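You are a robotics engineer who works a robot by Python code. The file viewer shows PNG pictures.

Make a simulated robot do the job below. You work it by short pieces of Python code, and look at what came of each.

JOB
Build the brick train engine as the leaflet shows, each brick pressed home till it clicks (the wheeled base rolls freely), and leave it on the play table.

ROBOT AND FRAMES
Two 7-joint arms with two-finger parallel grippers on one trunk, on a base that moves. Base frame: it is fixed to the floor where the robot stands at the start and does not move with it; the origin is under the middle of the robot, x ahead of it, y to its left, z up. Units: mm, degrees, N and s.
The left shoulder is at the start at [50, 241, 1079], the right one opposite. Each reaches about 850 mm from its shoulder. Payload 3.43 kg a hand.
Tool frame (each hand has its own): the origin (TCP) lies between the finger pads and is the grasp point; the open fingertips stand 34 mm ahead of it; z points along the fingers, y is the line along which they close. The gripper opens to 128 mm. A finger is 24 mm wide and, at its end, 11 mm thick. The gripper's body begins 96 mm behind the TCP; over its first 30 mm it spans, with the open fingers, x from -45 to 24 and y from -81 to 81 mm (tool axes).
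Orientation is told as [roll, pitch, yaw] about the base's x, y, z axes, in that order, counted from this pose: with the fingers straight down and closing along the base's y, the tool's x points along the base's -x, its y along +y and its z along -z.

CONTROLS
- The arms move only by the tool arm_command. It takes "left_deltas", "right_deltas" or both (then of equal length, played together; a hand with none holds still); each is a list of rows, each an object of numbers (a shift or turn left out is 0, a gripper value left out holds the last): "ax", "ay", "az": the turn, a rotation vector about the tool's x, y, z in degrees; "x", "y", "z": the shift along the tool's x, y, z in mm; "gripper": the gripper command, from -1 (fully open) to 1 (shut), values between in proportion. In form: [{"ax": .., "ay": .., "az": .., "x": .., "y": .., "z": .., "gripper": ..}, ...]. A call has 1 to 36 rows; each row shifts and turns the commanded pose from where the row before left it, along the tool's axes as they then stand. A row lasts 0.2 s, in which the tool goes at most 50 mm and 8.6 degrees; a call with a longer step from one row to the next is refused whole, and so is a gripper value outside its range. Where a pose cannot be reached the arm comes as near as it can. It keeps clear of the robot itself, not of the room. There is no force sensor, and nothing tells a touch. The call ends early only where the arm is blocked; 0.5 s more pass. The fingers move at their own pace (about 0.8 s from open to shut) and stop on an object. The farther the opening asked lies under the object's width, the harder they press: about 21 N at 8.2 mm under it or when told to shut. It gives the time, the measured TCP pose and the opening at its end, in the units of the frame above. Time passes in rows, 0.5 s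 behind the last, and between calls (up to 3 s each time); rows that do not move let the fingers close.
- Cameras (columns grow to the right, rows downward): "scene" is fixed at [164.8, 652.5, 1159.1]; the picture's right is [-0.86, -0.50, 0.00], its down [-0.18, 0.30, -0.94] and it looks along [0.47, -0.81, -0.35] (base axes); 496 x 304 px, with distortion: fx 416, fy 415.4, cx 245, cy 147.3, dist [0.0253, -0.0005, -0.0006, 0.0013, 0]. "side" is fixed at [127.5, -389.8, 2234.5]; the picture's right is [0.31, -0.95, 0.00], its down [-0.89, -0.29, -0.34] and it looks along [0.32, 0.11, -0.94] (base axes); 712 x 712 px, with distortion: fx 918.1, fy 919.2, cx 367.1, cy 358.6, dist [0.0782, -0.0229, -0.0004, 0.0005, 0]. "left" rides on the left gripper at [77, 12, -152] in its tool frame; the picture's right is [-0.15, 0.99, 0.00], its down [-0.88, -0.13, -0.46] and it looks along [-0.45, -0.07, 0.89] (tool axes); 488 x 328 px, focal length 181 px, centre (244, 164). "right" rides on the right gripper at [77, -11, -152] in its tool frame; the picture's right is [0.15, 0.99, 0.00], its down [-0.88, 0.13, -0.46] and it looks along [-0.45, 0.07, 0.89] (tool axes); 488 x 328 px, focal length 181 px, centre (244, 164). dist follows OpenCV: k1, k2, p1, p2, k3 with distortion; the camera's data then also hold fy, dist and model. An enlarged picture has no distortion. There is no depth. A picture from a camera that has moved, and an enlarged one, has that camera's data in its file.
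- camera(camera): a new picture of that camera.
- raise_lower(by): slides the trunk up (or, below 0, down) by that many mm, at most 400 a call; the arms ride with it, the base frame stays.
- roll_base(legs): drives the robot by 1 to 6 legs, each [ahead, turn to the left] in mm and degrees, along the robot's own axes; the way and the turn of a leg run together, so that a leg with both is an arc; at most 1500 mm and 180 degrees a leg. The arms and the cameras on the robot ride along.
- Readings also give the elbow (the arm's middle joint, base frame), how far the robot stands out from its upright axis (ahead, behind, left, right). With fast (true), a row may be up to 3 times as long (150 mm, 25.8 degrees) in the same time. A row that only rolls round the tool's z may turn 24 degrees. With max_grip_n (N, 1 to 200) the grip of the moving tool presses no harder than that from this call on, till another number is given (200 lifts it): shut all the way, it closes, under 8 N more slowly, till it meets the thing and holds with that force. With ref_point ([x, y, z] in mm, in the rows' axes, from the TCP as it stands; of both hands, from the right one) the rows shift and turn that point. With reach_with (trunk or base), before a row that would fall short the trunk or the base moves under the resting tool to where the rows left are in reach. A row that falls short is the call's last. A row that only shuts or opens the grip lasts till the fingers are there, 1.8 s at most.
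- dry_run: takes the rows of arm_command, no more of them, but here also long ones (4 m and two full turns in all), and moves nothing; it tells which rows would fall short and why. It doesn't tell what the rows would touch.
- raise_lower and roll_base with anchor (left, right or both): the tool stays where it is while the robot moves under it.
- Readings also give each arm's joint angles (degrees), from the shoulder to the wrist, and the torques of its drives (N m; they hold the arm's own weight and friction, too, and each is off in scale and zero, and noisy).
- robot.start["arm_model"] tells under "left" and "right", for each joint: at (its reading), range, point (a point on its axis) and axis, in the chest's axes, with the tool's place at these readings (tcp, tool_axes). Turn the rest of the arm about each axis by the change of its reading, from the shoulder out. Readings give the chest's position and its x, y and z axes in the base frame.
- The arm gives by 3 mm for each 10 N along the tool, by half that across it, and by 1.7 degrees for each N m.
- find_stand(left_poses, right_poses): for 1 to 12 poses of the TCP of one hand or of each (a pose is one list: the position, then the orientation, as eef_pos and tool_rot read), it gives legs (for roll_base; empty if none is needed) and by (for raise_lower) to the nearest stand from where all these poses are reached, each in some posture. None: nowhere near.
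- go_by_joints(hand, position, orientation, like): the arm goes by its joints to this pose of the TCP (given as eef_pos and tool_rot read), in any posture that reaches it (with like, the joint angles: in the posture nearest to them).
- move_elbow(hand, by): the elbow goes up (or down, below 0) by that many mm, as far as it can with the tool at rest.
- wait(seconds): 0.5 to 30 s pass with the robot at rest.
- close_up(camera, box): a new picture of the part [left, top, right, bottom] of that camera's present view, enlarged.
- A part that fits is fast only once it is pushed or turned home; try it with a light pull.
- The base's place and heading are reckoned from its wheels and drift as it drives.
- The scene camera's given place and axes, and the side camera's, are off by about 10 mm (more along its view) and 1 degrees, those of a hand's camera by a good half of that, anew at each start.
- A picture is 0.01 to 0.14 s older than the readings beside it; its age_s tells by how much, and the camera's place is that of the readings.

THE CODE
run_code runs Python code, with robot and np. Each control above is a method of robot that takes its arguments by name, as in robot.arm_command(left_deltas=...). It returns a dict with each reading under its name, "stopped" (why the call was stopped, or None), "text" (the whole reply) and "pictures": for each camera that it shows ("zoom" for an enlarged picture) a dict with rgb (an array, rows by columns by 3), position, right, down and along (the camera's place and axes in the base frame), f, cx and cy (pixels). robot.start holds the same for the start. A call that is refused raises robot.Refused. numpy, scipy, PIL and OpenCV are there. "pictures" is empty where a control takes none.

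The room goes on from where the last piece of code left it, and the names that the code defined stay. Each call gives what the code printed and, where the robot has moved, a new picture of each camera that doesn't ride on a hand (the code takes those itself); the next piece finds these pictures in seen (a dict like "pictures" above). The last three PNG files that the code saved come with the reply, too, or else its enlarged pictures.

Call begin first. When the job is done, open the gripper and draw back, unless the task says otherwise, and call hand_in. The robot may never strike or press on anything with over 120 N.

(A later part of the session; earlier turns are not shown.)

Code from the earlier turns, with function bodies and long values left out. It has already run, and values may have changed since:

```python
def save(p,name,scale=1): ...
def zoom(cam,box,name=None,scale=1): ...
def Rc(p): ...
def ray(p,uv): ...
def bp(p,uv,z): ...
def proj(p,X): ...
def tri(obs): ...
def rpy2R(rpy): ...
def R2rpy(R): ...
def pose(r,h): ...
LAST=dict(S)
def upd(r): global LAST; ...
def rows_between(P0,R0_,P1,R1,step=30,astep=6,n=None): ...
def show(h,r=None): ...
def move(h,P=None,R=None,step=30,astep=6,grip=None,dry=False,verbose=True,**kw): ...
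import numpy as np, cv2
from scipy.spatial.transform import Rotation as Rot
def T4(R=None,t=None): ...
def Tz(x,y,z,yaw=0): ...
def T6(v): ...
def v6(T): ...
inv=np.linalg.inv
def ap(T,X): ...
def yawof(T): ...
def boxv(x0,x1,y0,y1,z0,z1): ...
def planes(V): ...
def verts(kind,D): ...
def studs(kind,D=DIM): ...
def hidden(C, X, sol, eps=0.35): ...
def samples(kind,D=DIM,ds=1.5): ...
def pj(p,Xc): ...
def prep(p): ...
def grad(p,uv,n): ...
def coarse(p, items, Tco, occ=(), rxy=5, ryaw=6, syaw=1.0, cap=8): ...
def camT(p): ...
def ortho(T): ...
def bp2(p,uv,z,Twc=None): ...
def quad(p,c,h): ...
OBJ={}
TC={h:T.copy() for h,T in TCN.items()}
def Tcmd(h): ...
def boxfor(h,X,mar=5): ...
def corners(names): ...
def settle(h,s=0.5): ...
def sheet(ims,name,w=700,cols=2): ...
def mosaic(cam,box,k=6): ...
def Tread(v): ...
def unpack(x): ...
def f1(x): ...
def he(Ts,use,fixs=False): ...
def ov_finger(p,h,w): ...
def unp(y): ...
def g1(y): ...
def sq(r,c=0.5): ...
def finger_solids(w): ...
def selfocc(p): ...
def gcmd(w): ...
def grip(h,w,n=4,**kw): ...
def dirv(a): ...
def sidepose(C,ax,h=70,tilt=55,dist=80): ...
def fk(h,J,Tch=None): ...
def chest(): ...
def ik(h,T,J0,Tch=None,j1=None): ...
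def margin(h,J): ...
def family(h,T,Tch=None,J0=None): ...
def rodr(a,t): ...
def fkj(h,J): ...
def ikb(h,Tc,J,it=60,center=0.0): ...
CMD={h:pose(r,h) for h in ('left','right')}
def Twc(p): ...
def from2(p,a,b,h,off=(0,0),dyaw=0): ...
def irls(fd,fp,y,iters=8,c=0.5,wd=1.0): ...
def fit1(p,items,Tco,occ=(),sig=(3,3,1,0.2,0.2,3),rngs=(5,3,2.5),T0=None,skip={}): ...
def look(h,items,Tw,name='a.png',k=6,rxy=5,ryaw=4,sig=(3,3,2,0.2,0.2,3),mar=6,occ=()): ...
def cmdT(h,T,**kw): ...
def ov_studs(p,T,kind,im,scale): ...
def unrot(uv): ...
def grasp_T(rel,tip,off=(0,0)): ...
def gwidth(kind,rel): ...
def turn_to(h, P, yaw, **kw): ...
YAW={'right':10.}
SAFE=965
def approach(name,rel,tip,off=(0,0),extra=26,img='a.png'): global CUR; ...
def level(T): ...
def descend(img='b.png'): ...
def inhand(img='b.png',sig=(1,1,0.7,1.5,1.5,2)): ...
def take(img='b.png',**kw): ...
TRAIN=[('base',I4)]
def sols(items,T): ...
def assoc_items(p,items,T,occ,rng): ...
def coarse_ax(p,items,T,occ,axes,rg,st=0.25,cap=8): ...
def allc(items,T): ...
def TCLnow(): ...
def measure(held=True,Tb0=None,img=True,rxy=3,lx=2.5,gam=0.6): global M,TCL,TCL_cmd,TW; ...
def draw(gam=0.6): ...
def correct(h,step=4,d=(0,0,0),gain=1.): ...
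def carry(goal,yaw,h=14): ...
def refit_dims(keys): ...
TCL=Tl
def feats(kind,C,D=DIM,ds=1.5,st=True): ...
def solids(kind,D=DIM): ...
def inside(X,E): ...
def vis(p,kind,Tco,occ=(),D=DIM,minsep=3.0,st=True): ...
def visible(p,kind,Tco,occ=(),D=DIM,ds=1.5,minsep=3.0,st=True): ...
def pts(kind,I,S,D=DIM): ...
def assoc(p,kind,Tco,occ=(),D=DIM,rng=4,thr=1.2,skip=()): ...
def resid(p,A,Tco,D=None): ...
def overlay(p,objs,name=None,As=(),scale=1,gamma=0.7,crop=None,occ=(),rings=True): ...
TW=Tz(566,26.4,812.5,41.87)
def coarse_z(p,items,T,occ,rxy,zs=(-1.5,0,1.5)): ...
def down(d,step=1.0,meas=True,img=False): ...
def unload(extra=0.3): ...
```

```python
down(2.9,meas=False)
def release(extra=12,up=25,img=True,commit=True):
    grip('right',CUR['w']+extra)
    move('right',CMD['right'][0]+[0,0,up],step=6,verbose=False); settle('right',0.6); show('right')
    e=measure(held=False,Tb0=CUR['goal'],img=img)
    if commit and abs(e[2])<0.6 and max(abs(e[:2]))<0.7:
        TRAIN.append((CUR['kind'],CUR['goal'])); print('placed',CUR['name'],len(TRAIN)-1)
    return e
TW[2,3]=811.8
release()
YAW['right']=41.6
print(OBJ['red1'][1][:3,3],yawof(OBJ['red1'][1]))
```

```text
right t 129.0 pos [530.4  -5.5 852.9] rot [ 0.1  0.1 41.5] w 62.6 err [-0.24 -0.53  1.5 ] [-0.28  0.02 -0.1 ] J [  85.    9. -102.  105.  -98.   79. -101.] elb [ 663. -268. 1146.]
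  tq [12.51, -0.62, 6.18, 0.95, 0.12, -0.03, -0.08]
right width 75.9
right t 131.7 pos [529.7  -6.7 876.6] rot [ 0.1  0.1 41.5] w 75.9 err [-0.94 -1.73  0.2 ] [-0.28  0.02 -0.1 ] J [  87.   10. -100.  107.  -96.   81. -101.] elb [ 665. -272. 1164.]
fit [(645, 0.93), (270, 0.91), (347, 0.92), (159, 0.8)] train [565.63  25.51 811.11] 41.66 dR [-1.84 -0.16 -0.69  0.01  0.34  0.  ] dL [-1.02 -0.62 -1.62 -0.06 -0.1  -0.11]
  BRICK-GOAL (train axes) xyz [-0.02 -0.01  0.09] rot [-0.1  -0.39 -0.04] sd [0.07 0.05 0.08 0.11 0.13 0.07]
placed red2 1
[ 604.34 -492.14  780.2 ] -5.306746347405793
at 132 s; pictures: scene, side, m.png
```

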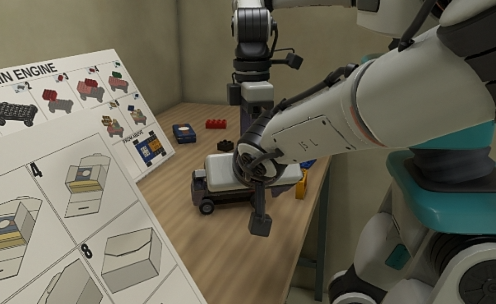

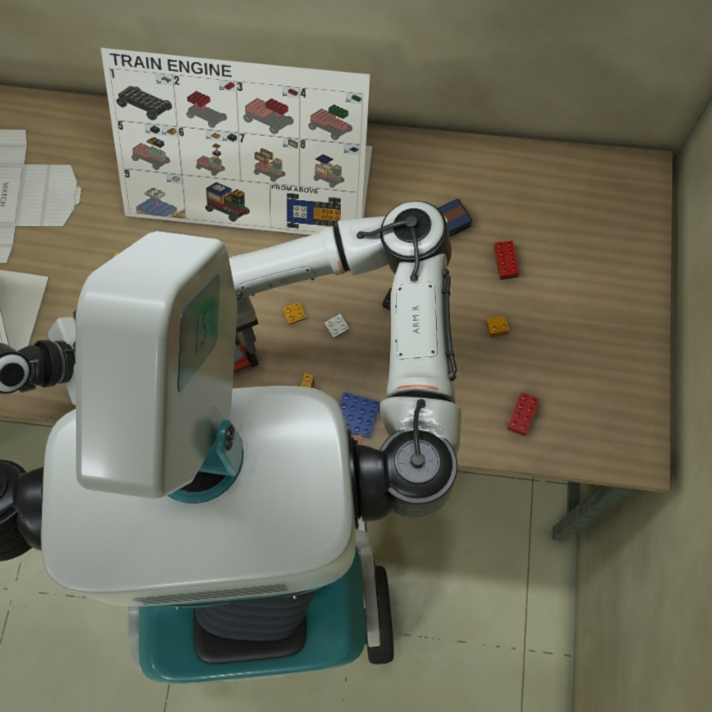

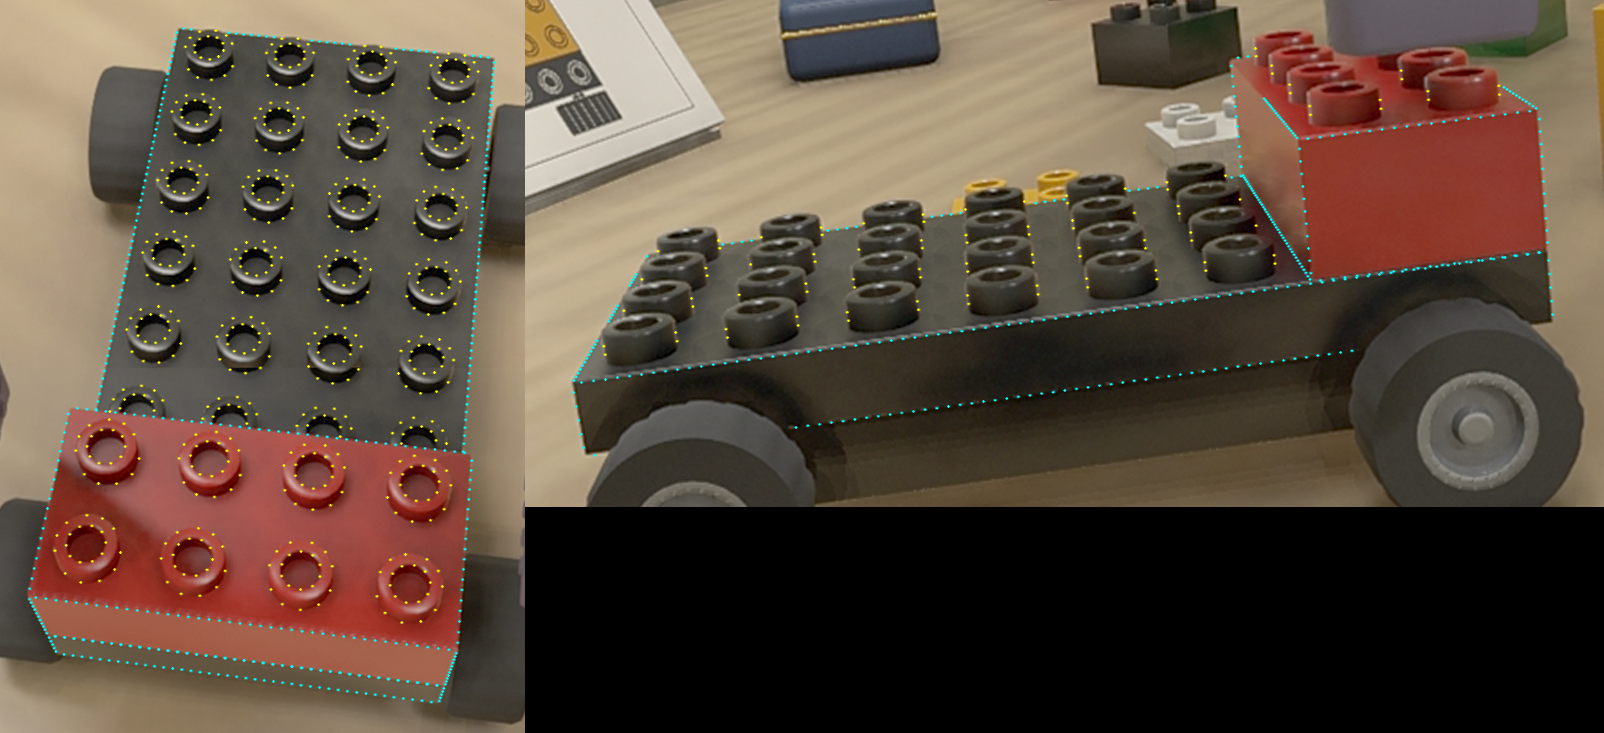

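```python
def take(img='b.png',**kw):
    grip('right',0,**kw)
    move('right',CMD['right'][0]+[0,0,30],step=8,verbose=False); settle('right',0.5); show('right')
    return inhand(img,sig=(1,1,0.5,0.4,0.4,2))
approach('red1',-90,6,img=None); descend('a.png'); take();
```

```text
right t 135.6 pos [ 570.7 -267.3  963.9] rot [  0.    0.3 -32. ] w 89.6 err [-33.64 224.84  -1.1 ] [ 0.28  0.14 63.31] J [ 99.  68. -93. 144. -84.  90. -49.] elb [ 598. -568. 1197.]
right t 137.7 pos [ 572.  -268.4  851.1] rot [ -0.2   0.2 -32. ] w 89.6 err [-32.34 223.74  -0.3 ] [ 0.1   0.28 63.31] J [  80.   66. -104.  140. -111.   78.  -48.] elb [ 604. -557. 1155.]
Traceback (most recent call last):
  File "code47", line 6, in <module>
    approach('red1',-90,6,img=None); descend('a.png'); take();
    ~~~~~~~~^^^^^^^^^^^^^^^^^^^^^^^
  File "code36", line 22, in approach
    p,Tf,Tn=look('right',[(kind,I4)],T,name=img,sig=(3,3,0.7,0.15,0.15,3))
            ~~~~^^^^^^^^^^^^^^^^^^^^^^^^^^^^^^^^^^^^^^^^^^^^^^^^^^^^^^^^^^
  File "code29", line 31, in look
    Tf,b=coarse(p,items,T0,oc,rxy=rxy,ryaw=ryaw); Tf,info=fit1(p,items,Tf,oc,sig=sig); Tn=Twc(p)@Tf
         ~~~~~~^^^^^^^^^^^^^^^^^^^^^^^^^^^^^^^^^
ValueError: need at least one array to concatenate
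at 138 s; pictures: scene, side, 343_zoom.png
```

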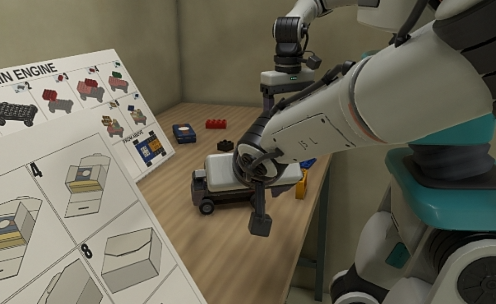

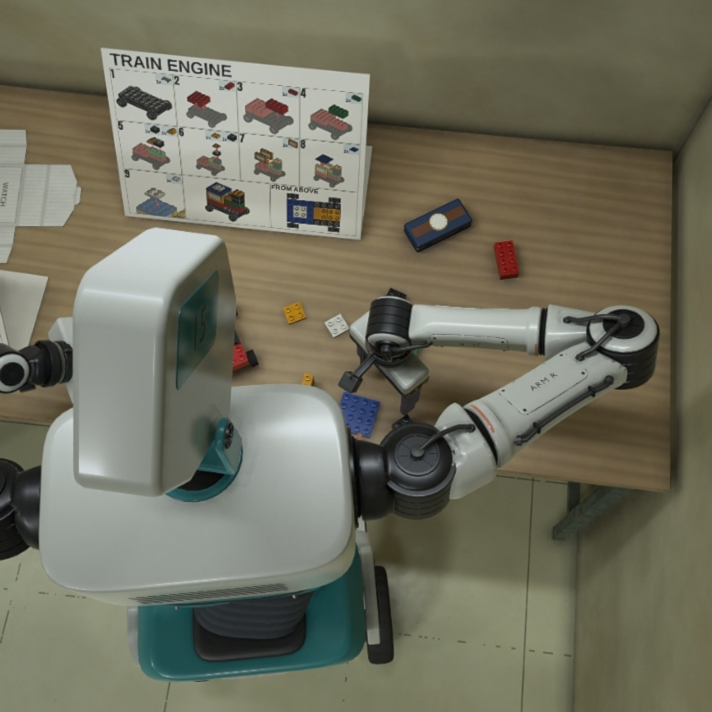

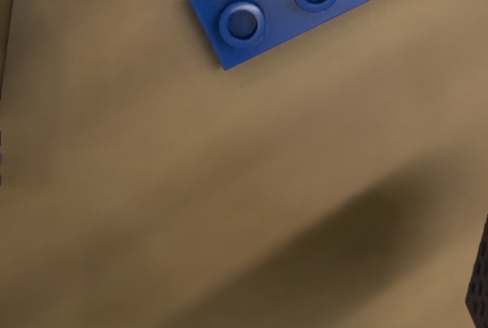

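```python
print(LAST['text'][:200])
CMD['right']=pose(LAST,'right'); YAW['right']=LAST['right_tool_rot'][2]
def run_rows(h,rows,P,R,tol=6,check=True,**kw):
    if check:
        t=robot.dry_run(**{h+'_deltas':rows[:36]})['text']
        if 'every row is in reach' not in t: raise RuntimeError('dry run: '+t)
    assert len(rows)<=36,len(rows)
    r=upd(robot.arm_command(**{h+'_deltas':rows},**kw))
    Pm,Rm=pose(r,h); er=Pm-P; ea=np.degrees(Rot.from_matrix(Rm@R.T).magnitude())
    if r.get('stopped') or 'short' in r['text'] or np.linalg.norm(er)>tol or ea>3:
        print(r['text'][:500]); CMD[h]=(Pm,Rm); show(h); raise RuntimeError('stopped or short %s %.1f'%(er,ea))
    CMD[h]=(P,R); return r
def move(h,P=None,R=None,step=30,astep=6,grip=None,dry=False,verbose=True,tol=7,**kw):
    P0,R0_=CMD[h]
    P=P0 if P is None else np.array(P,float)
    R=R0_ if R is None else np.array(R,float)
    if R.shape==(3,): R=rpy2R(R)
    rows=rows_between(P0,R0_,P,R,step,astep)
    if len(rows)>36: rows=rows_between(P0,R0_,P,R,n=36)
    if grip is not None: rows[0]['gripper']=float(grip)
    if dry: return robot.dry_run(**{h+'_deltas':rows})['text']
    r=run_rows(h,rows,P,R,tol,check=np.linalg.norm(P-P0)>15,**kw)
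    if verbose: show(h)
    return r
def turn_to(h,P,yaw,step=30,astep=8,grip=None):
    P0,Rp=CMD[h]; y0=YAW[h]; P=np.array(P,float); sh=ap(chest(),[50,-241,0])[:2]
    a0,a1=P0[:2]-sh,P[:2]-sh; r0,r1=np.linalg.norm(a0),np.linalg.norm(a1); t0,t1=np.arctan2(a0[1],a0[0]),np.arctan2(a1[1],a1[0])
    L=np.hypot(r1-r0,(t1-t0)*max(r0,r1)); n=int(min(36,max(2,np.ceil(L/step),np.ceil(abs(yaw-y0)/astep)))); rows=[]; Pp=P0
    for i in range(1,n+1):
        s=i/n; r=r0+(r1-r0)*s; t=t0+(t1-t0)*s
        Pn=np.r_[sh+r*np.array([np.cos(t),np.sin(t)]),P0[2]+(P[2]-P0[2])*s]; Rn=rpy2R([0,0,y0+(yaw-y0)*s])
        rows+=rows_between(Pp,Rp,Pn,Rn,n=1); Pp,Rp=Pn,Rn
    if grip is not None: rows[0]['gripper']=float(grip)
    run_rows(h,rows,Pp,Rp,tol=8); YAW[h]=yaw; show(h)
def down(d,step=1.0,meas=True,img=False):
    move('right',CMD['right'][0]-[0,0,d],step=step,verbose=False,tol=25); settle('right',0.5); show('right'); print('  tq',LAST['right_joint torques'])
    if meas: return measure(img=img)
def unload(extra=0.6):
    dz=LAST['right_eef_pos'][2]-CMD['right'][0][2]
    move('right',CMD['right'][0]+[0,0,dz-extra],step=2,verbose=False); settle('right',0.5); show('right')
move('right',[600,-260,880]); move('right',[630,-250,965])
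approach('red1',-90,6,img=None); descend('a.png'); take();
```

```text
time: 137.7
left_eef_pos: [495.6, 107.7, 852.7]
left_tool_rot: [0.3, -52.1, -48.3]
left_width: 128.0
left_joint angles: [68.5, 73.9, -108.1, 125.2, 98.5, -14.9, -44.7]
left_joint torques: [6.62, 2.06,
right t 138.7 pos [ 600.2 -257.9  881.8] rot [ -0.2   0.2 -32. ] w 89.6 err [0.2 2.1 1.8] [0. 0. 0.] J [  85.   65.  -99.  136. -101.   82.  -53.] elb [ 608. -557. 1162.]
right t 139.9 pos [ 626.2 -248.1  968.5] rot [ -0.2   0.2 -32. ] w 89.6 err [-3.8  1.9  3.5] [0. 0. 0.] J [ 94.  64. -89. 132. -85.  92. -57.] elb [ 614. -550. 1194.]
right t 142.3 pos [ 605.7 -490.7  966.5] rot [  0.1  -0.2 -95.2] w 89.6 err [1.36 1.44 1.5 ] [-0.21 -0.08  0.11] J [ 99. 116. -91. 135. -88.  98. -43.] elb [ 371. -673. 1160.]
right t 144.5 pos [ 604.2 -491.9  853.4] rot [  0.1  -0.2 -95.2] w 89.6 err [-0.14  0.24  2.  ] [-0.21 -0.08  0.11] J [  89.  114. -110.  132. -104.   75.  -42.] elb [ 379. -672. 1174.]
look [ 605.2  -492.55  779.54] -4.64 score 7.5 {'n': 345, 'inl': 0.97, 'med': 0.19, 'd': [-0.07, -0.22, -0.66, -0.16, -0.05, -0.34], 'sd': [0.04, 0.06, 0.15, 0.1, 0.13, 0.07]}
look [ 604.73 -491.87  780.22] -4.67 score 7.5 {'n': 351, 'inl': 0.94, 'med': 0.23, 'd': [-0.11, -0.02, 0.02, -0.19, -0.07, -0.03], 'sd': [0.04, 0.05, 0.11, 0.09, 0.12, 0.07]}
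tool in obj [ 0.16  0.54 43.28] want [ 0.  0. 40.]
right t 147.2 pos [ 604.2 -492.6  819.1] rot [  0.1  -0.3 -94.8] w 89.6 err [-0.85  0.47  0.84] [-0.31 -0.08 -0.18] J [  87.  111. -115.  130. -108.   68.  -40.] elb [ 396. -671. 1170.]
look [ 603.91 -493.31  779.51] -4.67 score 7.5 {'n': 351, 'inl': 0.95, 'med': 0.26, 'd': [0.23, -0.47, -0.69, -0.19, -0.06, -0.02], 'sd': [0.04, 0.05, 0.11, 0.09, 0.12, 0.07]}
tool in obj [ 0.27  0.6  39.59] want [ 0.  0. 40.]
right width 63.0
right t 150.3 pos [ 605.2 -492.3  848.4] rot [  0.1  -0.2 -94.3] w 63.0 err [0.15 0.77 0.14] [-0.21 -0.08  0.32] J [  88.  114. -109.  132. -104.   74.  -42.] elb [ 385. -671. 1173.]
in hand {'n': 315, 'inl': 0.89, 'med': 0.26, 'd': [0.11, -0.03, -0.23, 0.03, -0.05, 0.03], 'sd': [0.06, 0.06, 0.14, 0.11, 0.19, 0.09]}
 tool vs wanted grasp [ 0.65  0.2   0.18  0.01 -0.13  0.17]
at 150 s; pictures: scene, side, a.png, b.png
```

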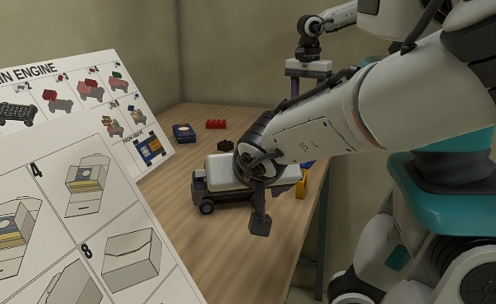

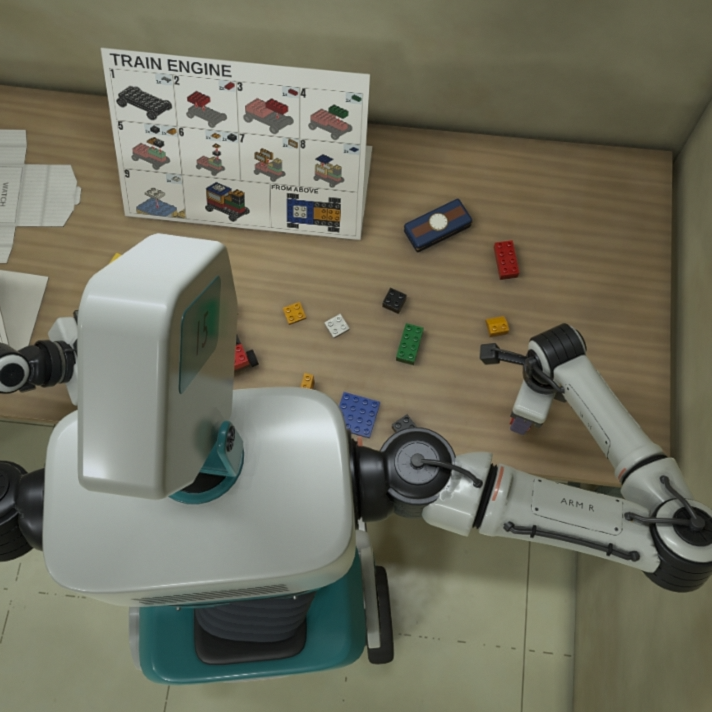

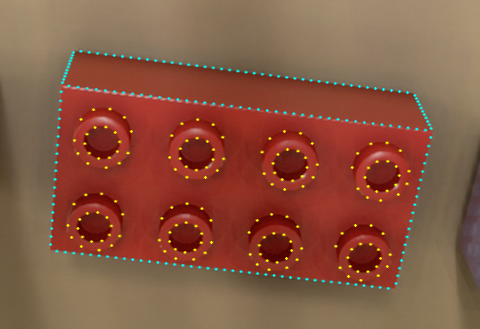

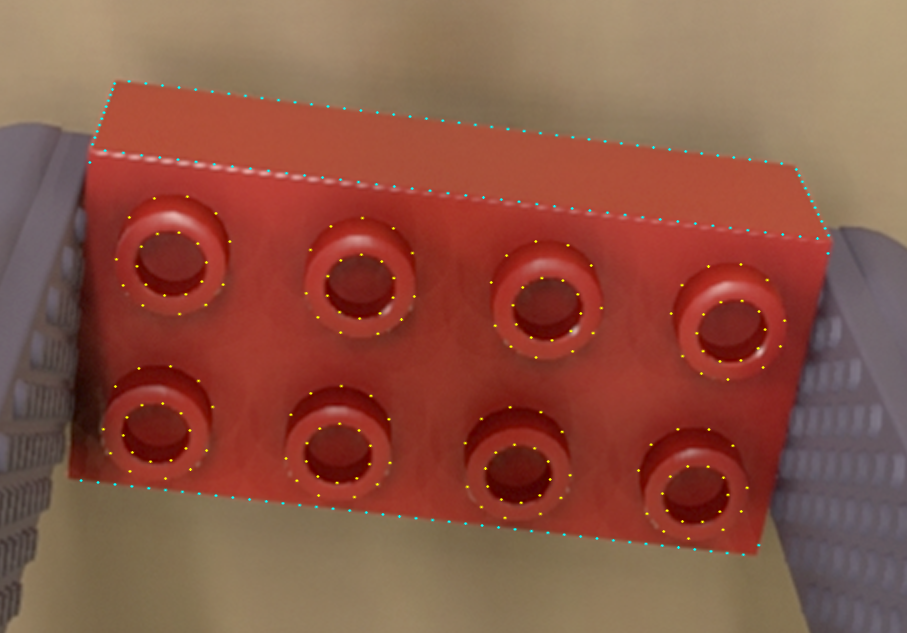

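```python
def carry(goal,yaw,h=14,d=(0,0)):
    CUR['goal']=goal
    Tt=level(TW@T4(t=[d[0],d[1],h])@goal@inv(TC['right']@CUR['Tf']))
    P=CMD['right'][0].copy(); zs=max(SAFE,Tt[2,3]+15); P[2]=zs; move('right',P,verbose=False)
    turn_to('right',[Tt[0,3],Tt[1,3],zs],yaw,astep=8,step=30)
    cmdT('right',Tt,step=15,verbose=False); settle('right',0.8); show('right')
def good(thr=0.7): return M['ok']
carry(Tz(-16,0,0.15,90),42,h=26,d=(1.5,0)); e=measure()
```

```text
right t 156.7 pos [552.9  19.5 965.2] rot [ 0.3 -0.2 41.9] w 63.0 err [-1.28  3.92  0.2 ] [ 0.36  0.05 -0.1 ] J [  93.    8.  -90.  100.  -87.   89. -107.] elb [ 661. -263. 1206.]
right t 159.1 pos [551.7  16.4 878.7] rot [ 0.   0.  41.5] w 63.0 err [-2.48  0.82  0.93] [0. 0. 0.] J [  86.    8.  -98.   99.  -95.   83. -106.] elb [ 660. -263. 1155.]
fit [(714, 0.83), (431, 0.87), (315, 0.91), (62, 0.73)] train [565.07  26.21 811.44] 41.66 dR [ 0.04  0.9  -0.36 -0.09  0.2  -0.  ] dL [ 0.01  0.13  0.11 -0.04  0.02 -0.01]
  slip in hand [ 0.02  0.46  1.01  0.09 -0.19  0.09]
  BRICK-GOAL (train axes) xyz [-0.5   1.35 28.25] rot [0.29 0.02 0.09] sd [0.08 0.05 0.08 0.12 0.15 0.08]
at 159 s; pictures: scene, side, m.png
```

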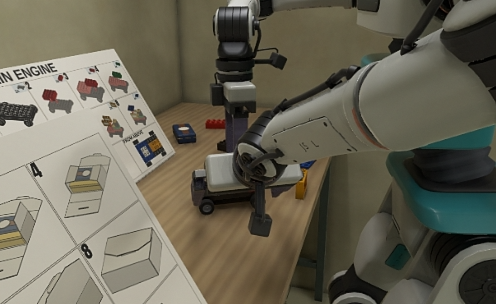

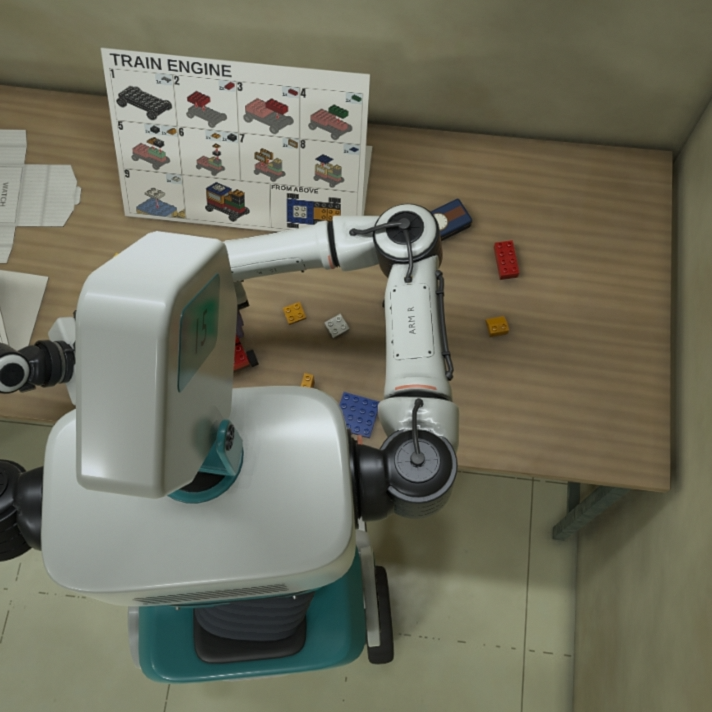

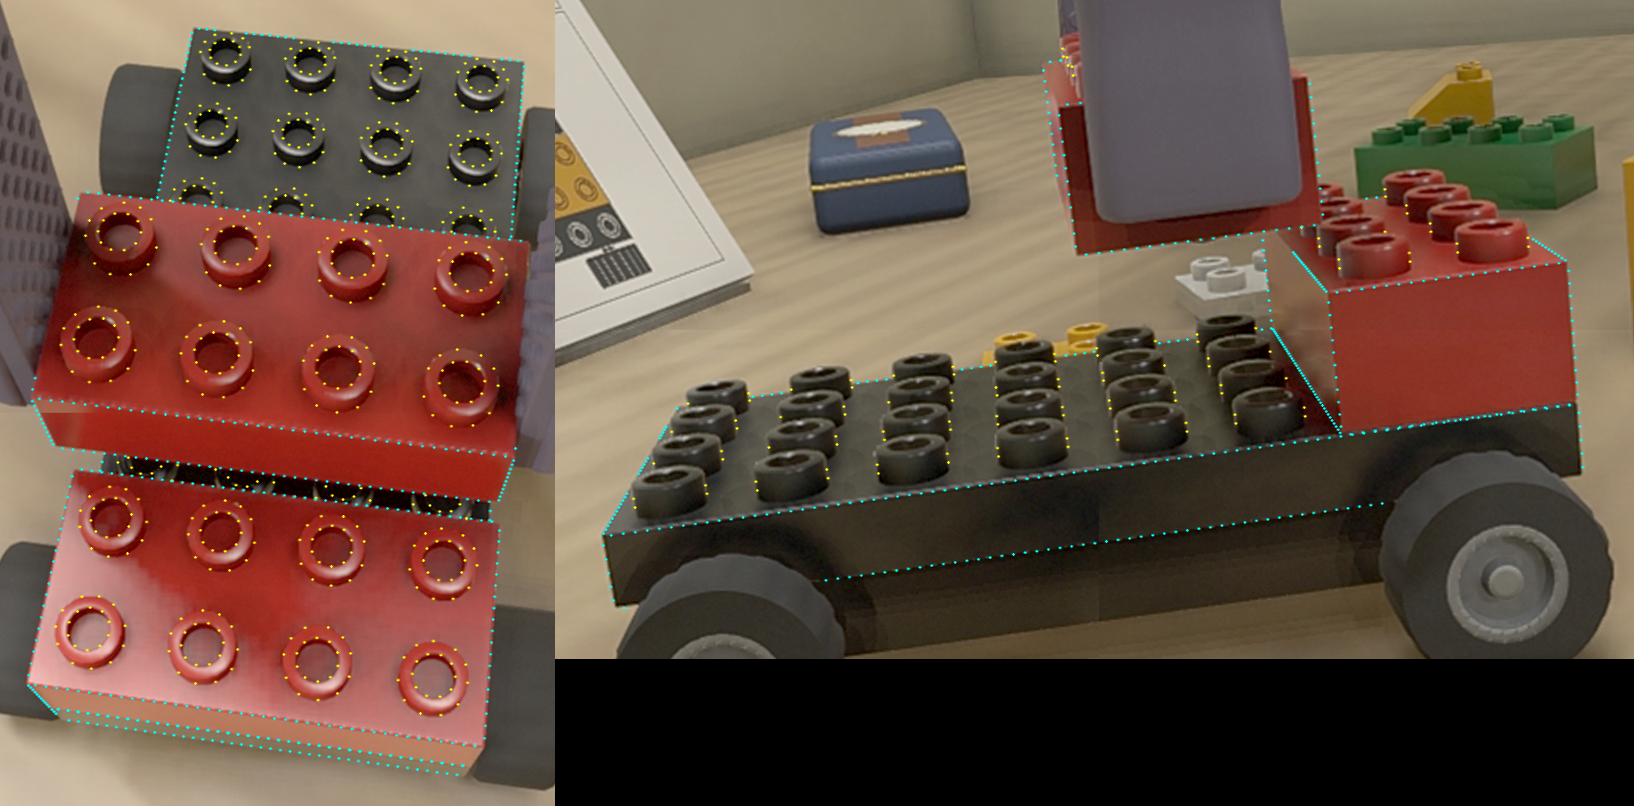

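```python
def align(h=5.9,d=(0,0),n=3,tolxy=0.25,tola=0.35):
    for i in range(n):
        correct(h,step=3,d=(d[0],d[1],0)); e=measure(img=False)
        if max(abs(e[:2]-d))<tolxy and abs(e[5])<tola and max(abs(e[3:5]))<0.6: break
    draw(); return e
correct(22,d=(1.3,0,0)); e=measure(img=False)
assert e[0]>0.4
correct(7,d=(1.0,0,0)); e=measure(img=False)
e=align(d=(0.1,0))
```

```text
right t 160.5 pos [554.4  16.3 873. ] rot [-0.5  0.  41.6] w 63.0 err [-1.87  0.41  1.49] [-0.17 -0.12  0.2 ] J [  86.    8.  -98.   98.  -96.   82. -107.] elb [ 659. -260. 1155.]
fit [(727, 0.84), (418, 0.89), (313, 0.9), (62, 0.79)] train [566.53  25.23 811.15] 41.77 dR [ 0.44 -1.71 -0.65 -0.09  0.12  0.11] dL [-0.02 -0.04  0.01 -0.02  0.01 -0.01]
  slip in hand [ 0.01  0.03  0.03  0.03 -0.01  0.01]
  BRICK-GOAL (train axes) xyz [ 1.03  0.89 22.9 ] rot [-0.2   0.13  0.09] sd [0.07 0.05 0.08 0.11 0.16 0.08]
right t 162.4 pos [554.2  17.2 855.4] rot [-0.1 -0.2 41.5] w 63.0 err [-2.62  2.15 -0.21] [ 0.02 -0.04  0.19] J [  84.    8.  -99.   98.  -98.   81. -107.] elb [ 657. -260. 1142.]
fit [(729, 0.87), (355, 0.84), (267, 0.94), (48, 0.73)] train [565.55  25.74 810.38] 41.67 dR [-0.39  1.03 -1.42 -0.11 -0.1  -0.1 ] dL [ 0.03 -0.09 -0.03  0.    0.01 -0.05]
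  slip in hand [-0.16 -0.11 -0.08 -0.23  0.43 -0.15]
  BRICK-GOAL (train axes) xyz [2.17 0.77 6.05] rot [-0.21 -0.08 -0.06] sd [0.08 0.08 0.1  0.15 0.2  0.1 ]
right t 163.6 pos [555.1  15.2 856.9] rot [-0.1 -0.2 41.5] w 63.0 err [-0.82  2.17  1.43] [-0.09 -0.24  0.13] J [  84.    8. -100.   98.  -98.   81. -107.] elb [ 659. -265. 1146.]
fit [(737, 0.87), (352, 0.83), (262, 0.95), (59, 0.81)] train [566.48  25.6  811.88] 41.67 dR [ 0.6  -0.72  0.08 -0.09 -0.07  0.  ] dL [-0.01 -0.02 -0.02  0.01 -0.04  0.12]
  slip in hand [-0.06  0.02  0.05  0.03  0.08 -0.02]
  BRICK-GOAL (train axes) xyz [ 0.89 -0.65  6.09] rot [-0.32 -0.07 -0.08] sd [0.08 0.07 0.09 0.14 0.2  0.09]
right t 164.8 pos [554.2  14.  857.5] rot [-0.1 -0.2 41.5] w 63.0 err [-0.87  1.14  2.22] [-0.28 -0.51  0.04] J [  84.    8. -100.   98.  -98.   81. -107.] elb [ 659. -265. 1146.]
fit [(737, 0.88), (347, 0.77), (260, 0.97), (63, 0.78)] train [566.47  24.89 812.49] 41.66 dR [-0.48 -0.52  0.69 -0.09 -0.12 -0.01] dL [-0.03  0.01  0.01  0.01 -0.03  0.09]
  slip in hand [ 0.03 -0.01 -0.04 -0.04  0.01  0.  ]
  BRICK-GOAL (train axes) xyz [-0.09 -0.4   6.05] rot [-0.32 -0.06 -0.07] sd [0.08 0.06 0.08 0.14 0.18 0.09]
right t 166.1 pos [553.8  16.4 855. ] rot [ 0.6  0.4 41.6] w 63.0 err [-1.32  3.25 -0.13] [-0.36  0.15  0.07] J [  84.    8.  -99.   98.  -97.   80. -108.] elb [ 659. -265. 1144.]
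fit [(756, 0.88), (346, 0.8), (257, 0.96), (59, 0.8)] train [565.75  26.75 810.94] 41.76 dR [ 0.69  1.87 -0.86  0.01  0.11  0.1 ] dL [ 0.01 -0.   -0.03  0.01  0.   -0.  ]
  slip in hand [-0.01  0.04  0.05  0.08  0.01  0.  ]
  BRICK-GOAL (train axes) xyz [0.05 0.29 5.08] rot [ 0.27  0.39 -0.07] sd [0.09 0.07 0.1  0.15 0.2  0.09]
at 166 s; pictures: scene, side, m.png
```

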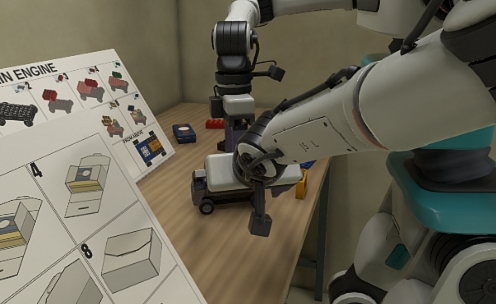

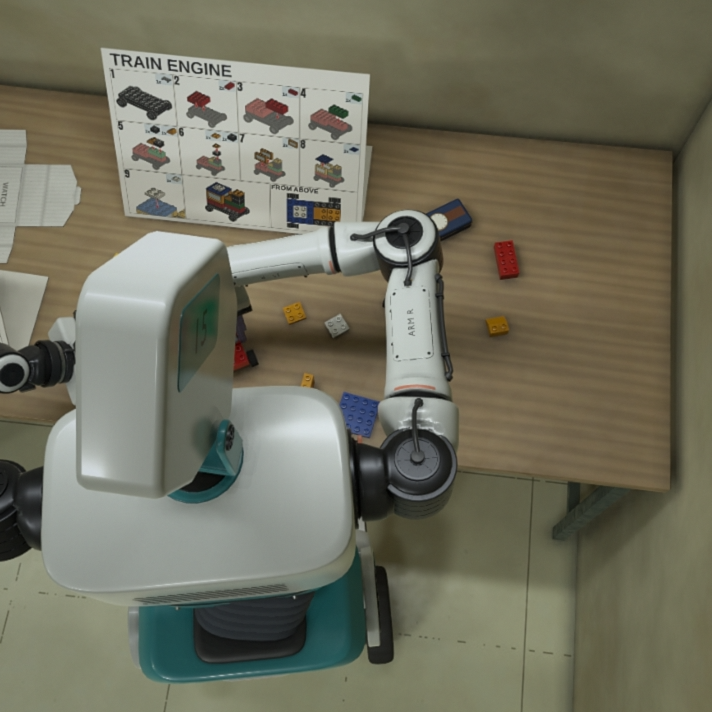

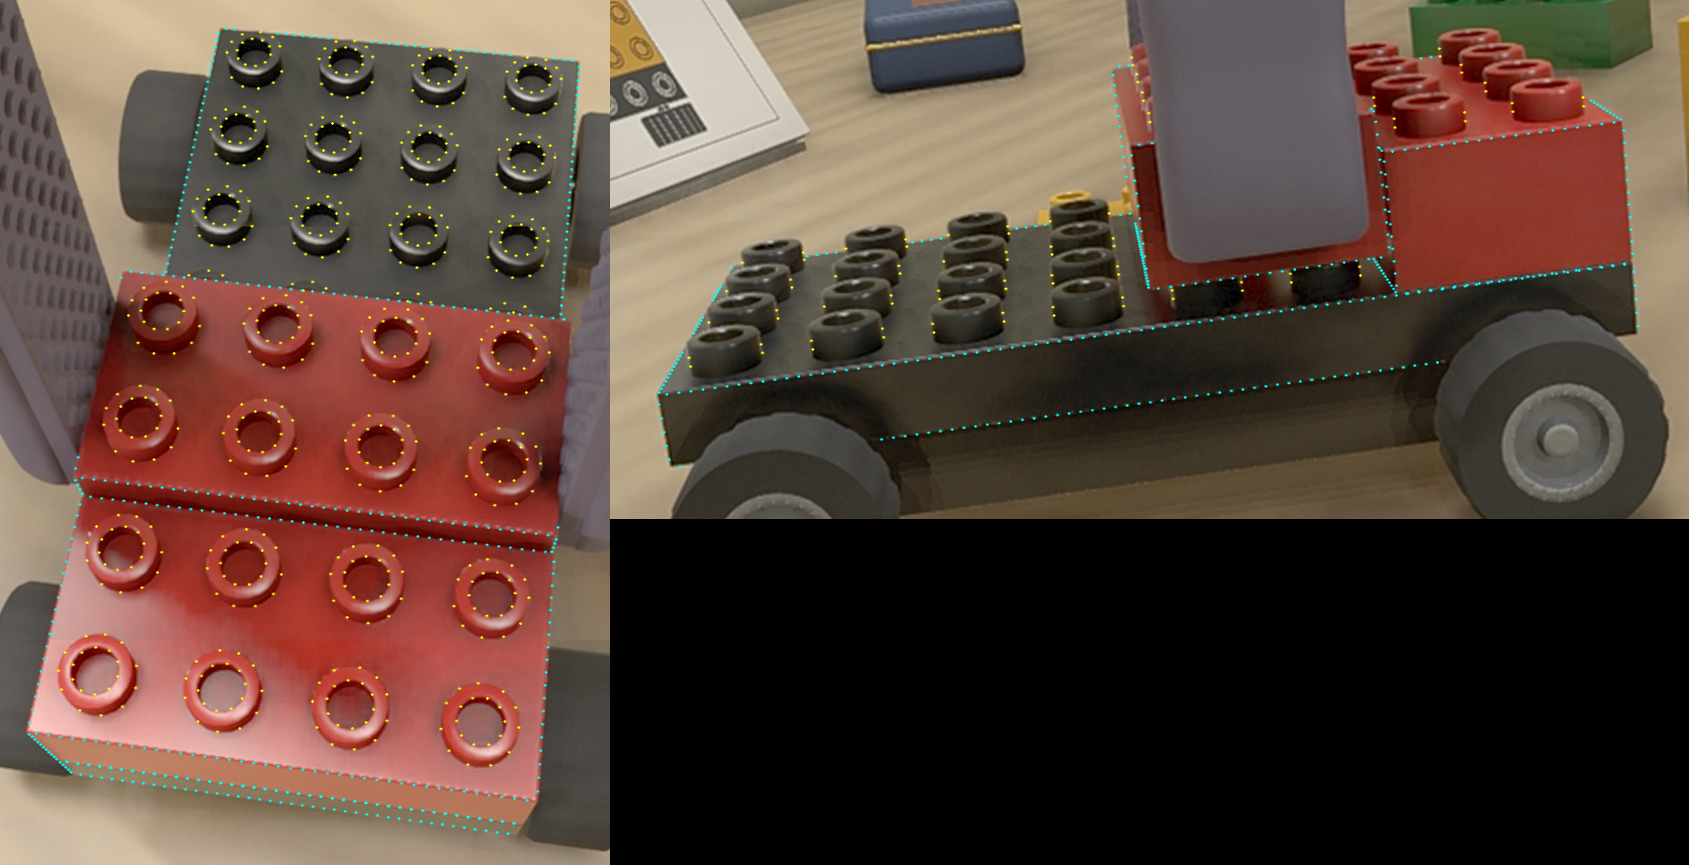

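```python
def press(first=2.5,stepd=3,maxover=14,final=1.5):
    z0=CMD['right'][0][2]-M['e'][2]; off=LAST['right_eef_pos'][2]-CMD['right'][0][2]
    e=down(first)
    while True:
        over=LAST['right_eef_pos'][2]-CMD['right'][0][2]
        if max(abs(e[:2]))>0.7 or max(abs(e[3:]))>2: print('OFF'); draw(); return False
        if e[2]<0.4: break
        if over+stepd>maxover+1.5: print('force limit'); draw(); return False
        e=down(stepd)
    if final: down(final,meas=False)
    print('HOME'); draw(); return True
ok=press()
```

```text
right t 167.5 pos [553.6  14.8 853.9] rot [ 0.5  0.4 41.6] w 63.0 err [-1.52  1.65  1.27] [-0.43  0.08  0.07] J [  84.    8.  -99.   98.  -98.   80. -108.] elb [ 658. -265. 1141.]
  tq [13.06, -1.47, 5.99, 0.85, 0.08, -0.16, -0.03]
fit [(758, 0.87), (338, 0.81), (258, 0.98), (57, 0.82)] train [565.4   25.47 811.01] 41.8 dR [-1.12 -0.72 -0.79 -0.01  0.11  0.04] dL [ 0.24  0.2   0.01 -0.   -0.    0.04]
  slip in hand [-0.01 -0.01  0.01 -0.03 -0.03 -0.  ]
  BRICK-GOAL (train axes) xyz [-0.04 -0.12  3.93] rot [ 0.22  0.36 -0.11] sd [0.08 0.07 0.09 0.14 0.2  0.09]
right t 168.7 pos [554.   15.2 853.5] rot [ 0.4  0.1 41.5] w 63.0 err [-1.12  2.05  3.87] [-0.31 -0.21 -0.03] J [  83.    8. -100.   98.  -98.   80. -108.] elb [ 658. -262. 1138.]
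  tq [10.94, -1.04, 4.4, 0.89, 0.09, -0.26, -0.06]
fit [(758, 0.86), (339, 0.81), (256, 0.97), (57, 0.84)] train [566.02  25.95 811.01] 41.7 dR [ 0.79 -0.06 -0.79 -0.08 -0.07 -0.1 ] dL [ 0.84 -0.   -0.01  0.    0.    0.02]
  slip in hand [-0.    0.01  0.01  0.01  0.05 -0.03]
  BRICK-GOAL (train axes) xyz [-0.05 -0.13  3.59] rot [ 0.13  0.25 -0.13] sd [0.09 0.07 0.1  0.14 0.21 0.1 ]
right t 170.3 pos [553.7  15.3 853.7] rot [ 0.5  0.  41.5] w 63.0 err [-1.42  2.15  7.07] [-0.16 -0.22 -0.03] J [  83.    8. -100.   98.  -98.   80. -108.] elb [ 658. -262. 1138.]
  tq [7.72, -0.84, 1.43, 0.62, 0.18, -0.29, -0.05]
fit [(763, 0.87), (336, 0.82), (256, 0.97), (50, 0.76)] train [565.74  26.14 811.54] 41.69 dR [-0.08  0.33 -0.26 -0.03 -0.01 -0.01] dL [ 0.62 -0.03 -0.17 -0.    0.03 -0.02]
  slip in hand [-0.01  0.01 -0.01  0.02  0.04 -0.02]
  BRICK-GOAL (train axes) xyz [-0.07 -0.13  3.23] rot [ 0.15  0.11 -0.14] sd [0.09 0.08 0.11 0.15 0.22 0.1 ]
right t 171.9 pos [554.9  14.3 851.7] rot [ 0.6 -0.1 41.5] w 63.0 err [-0.22  1.15  8.07] [-0.02 -0.23 -0.03] J [  83.    8. -100.   98.  -98.   80. -108.] elb [ 655. -266. 1142.]
  tq [7.53, -1.75, 1.67, 0.62, 0.26, -0.43, -0.05]
fit [(776, 0.86), (331, 0.87), (251, 0.98), (51, 0.76)] train [566.96  25.2  812.27] 41.69 dR [ 0.28 -1.51  0.47 -0.01 -0.04  0.01] dL [ 0.04  0.01 -0.15 -0.01  0.03 -0.08]
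  slip in hand [ 0.01  0.08  0.14  0.17 -0.08  0.06]
  BRICK-GOAL (train axes) xyz [-0.14 -0.08  0.64] rot [ 0.31  0.22 -0.09] sd [0.08 0.07 0.09 0.15 0.2  0.1 ]
right t 173.1 pos [554.1  15.  851.1] rot [ 0.5 -0.2 41.5] w 63.0 err [-1.02  1.85 10.47] [-0.03 -0.37 -0.03] J [  83.    8. -100.   97.  -98.   80. -107.] elb [ 659. -265. 1140.]
  tq [6.05, -1.8, 0.4, 0.93, 0.33, -0.73, -0.05]
fit [(775, 0.86), (329, 0.89), (253, 0.98), (51, 0.84)] train [566.26  25.89 811.81] 41.7 dR [-0.06  0.98  0.01  0.07 -0.05  0.01] dL [ 0.2   0.03 -0.02 -0.01  0.01 -0.01]
  slip in hand [-0.   -0.07 -0.13 -0.    0.06 -0.03]
  BRICK-GOAL (train axes) xyz [-0.07 -0.08  0.37] rot [ 0.06  0.11 -0.13] sd [0.08 0.07 0.09 0.15 0.19 0.09]
right t 174.3 pos [554.7  15.9 850.6] rot [ 0.2 -0.2 41.5] w 63.0 err [-0.42  2.75 11.47] [-0.26 -0.57 -0.03] J [  83.    8. -100.   97.  -98.   80. -108.] elb [ 659. -263. 1138.]
  tq [4.95, -1.52, -0.59, 0.6, 0.42, -0.78, -0.04]
HOME
at 174 s; pictures: scene, side, m.png
```

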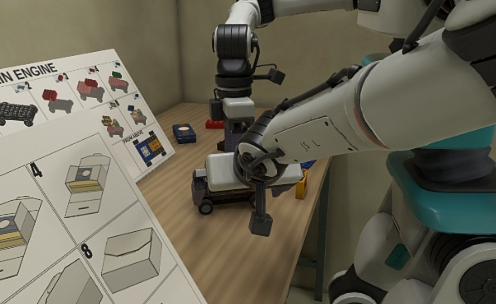

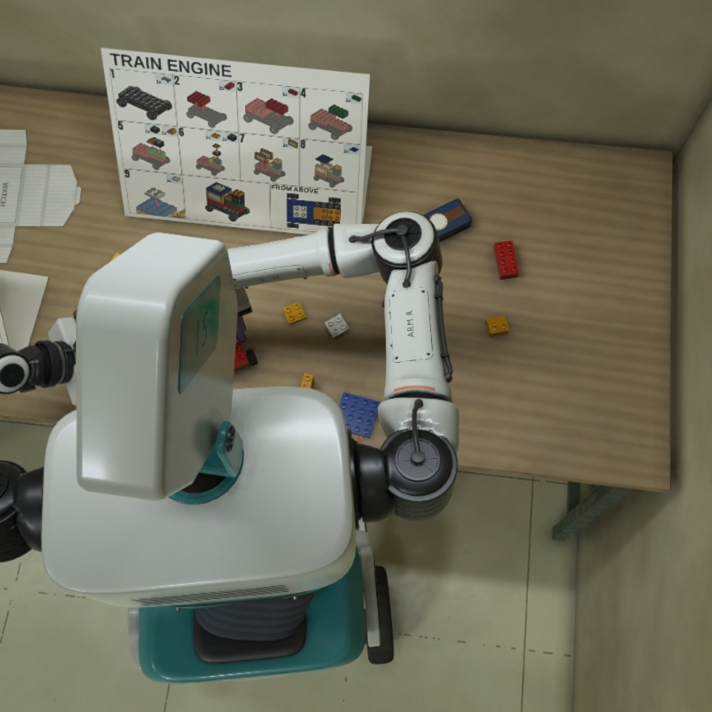

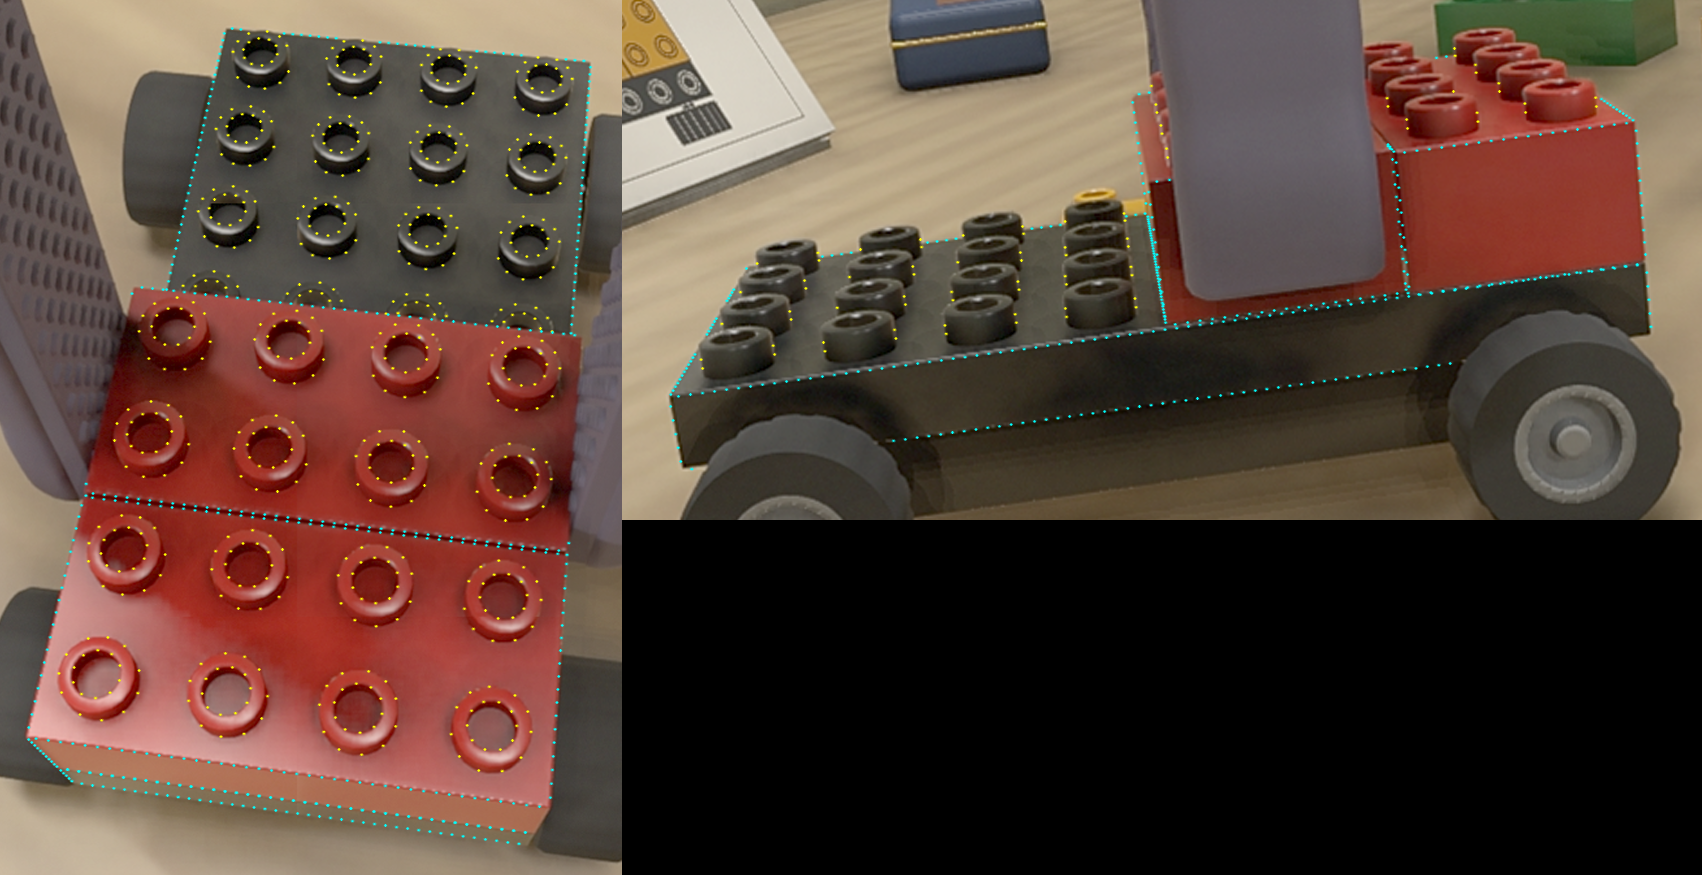

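```python
e=down(1.5)
def pulltest(up=3):
    unload(); z0=measure(img=False); A=M['Tl'].copy()
    e=down(-up); rise=v6(inv(A)@M['Tl'])[2]; print('PULL: train rose',round(rise,2),'gap',round(e[2],2))
    down(up+0.3,meas=False)
    global TCL; TCL=A
    return rise,e[2]
pulltest()
release()
```

```text
right t 175.4 pos [555.2  17.5 848.9] rot [ 0.4 -0.2 41.5] w 62.8 err [ 0.08  4.35 11.27] [-0.11 -0.44 -0.03] J [  83.    8. -100.   97.  -98.   80. -108.] elb [ 659. -263. 1138.]
  tq [5.0, -1.79, -0.6, 0.42, 0.31, -0.66, -0.03]
fit [(777, 0.86), (309, 0.87), (252, 0.98), (34, 0.82)] train [567.44  28.3  810.83] 41.64 dR [ 2.49  1.01 -0.97  0.01 -0.04 -0.06] dL [ 1.31 -0.   -0.18 -0.    0.03 -0.07]
  slip in hand [-0.02 -0.02  1.   -0.01  0.22 -0.03]
  BRICK-GOAL (train axes) xyz [-0.05 -0.06  0.15] rot [-0.2   0.11 -0.1 ] sd [0.08 0.08 0.1  0.16 0.18 0.09]
right t 177.3 pos [553.4  16.1 849.7] rot [ 0.4 -0.1 41.5] w 62.8 err [-1.72  2.95  1.4 ] [-0.17 -0.36 -0.03] J [  83.    8. -100.   98.  -98.   80. -107.] elb [ 660. -262. 1140.]
fit [(777, 0.86), (321, 0.86), (253, 0.98), (37, 0.68)] train [565.59  26.87 811.64] 41.63 dR [-2.34  0.17 -0.16 -0.02 -0.03 -0.01] dL [-2.75 -0.05  0.06  0.01 -0.04 -0.02]
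  slip in hand [ 0.02  0.01  0.05 -0.02 -0.01  0.01]
  BRICK-GOAL (train axes) xyz [-0.06 -0.06  0.19] rot [-0.16  0.18 -0.09] sd [0.08 0.08 0.11 0.16 0.2  0.09]
right t 178.7 pos [555.7  14.9 851.3] rot [ 0.6  0.3 41.5] w 62.8 err [0.58 1.75 0.  ] [-0.29  0.07 -0.03] J [  83.    8. -100.   98.  -98.   80. -108.] elb [ 659. -265. 1140.]
  tq [13.62, -1.04, 6.35, 1.31, 0.02, 0.03, -0.05]
fit [(776, 0.85), (267, 0.74), (253, 0.96), (34, 0.71)] train [567.61  25.6  813.1 ] 41.64 dR [ 0.67 -2.29  1.3   0.13  0.31  0.  ] dL [ 0.55 -1.53  2.13  0.09 -0.2  -0.08]
  slip in hand [ 0.02  0.08  0.16  0.03 -0.11  0.03]
  BRICK-GOAL (train axes) xyz [-0.16 -0.04  0.39] rot [ 0.    0.26 -0.05] sd [0.09 0.09 0.12 0.16 0.23 0.11]
PULL: train rose 2.13 gap 0.39
right t 180.3 pos [555.2  15.8 850.2] rot [ 0.4 -0.1 41.4] w 62.8 err [0.08 2.65 2.2 ] [-0.17 -0.36 -0.13] J [  83.    8. -100.   97.  -98.   80. -108.] elb [ 658. -264. 1141.]
  tq [11.82, -1.37, 4.54, 0.87, 0.18, 0.04, 0.02]
right width 75.9
right t 183.0 pos [554.3  14.3 872.6] rot [ 0.4 -0.1 41.4] w 75.9 err [-0.82  1.15 -0.4 ] [-0.17 -0.36 -0.13] J [  85.    8.  -98.   99.  -96.   82. -107.] elb [ 662. -267. 1150.]
fit [(799, 0.89), (337, 0.83), (285, 0.93), (82, 0.84)] train [566.74  26.39 811.48] 41.62 dR [-0.13  1.17 -0.32 -0.02 -0.04 -0.02] dL [ 0.66 -0.17  0.44  0.   -0.05  0.14]
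  BRICK-GOAL (train axes) xyz [-0.01 -0.14  0.2 ] rot [-0.36  0.07 -0.16] sd [0.07 0.07 0.09 0.16 0.18 0.09]
placed red1 2
at 183 s; pictures: scene, side, m.png
```

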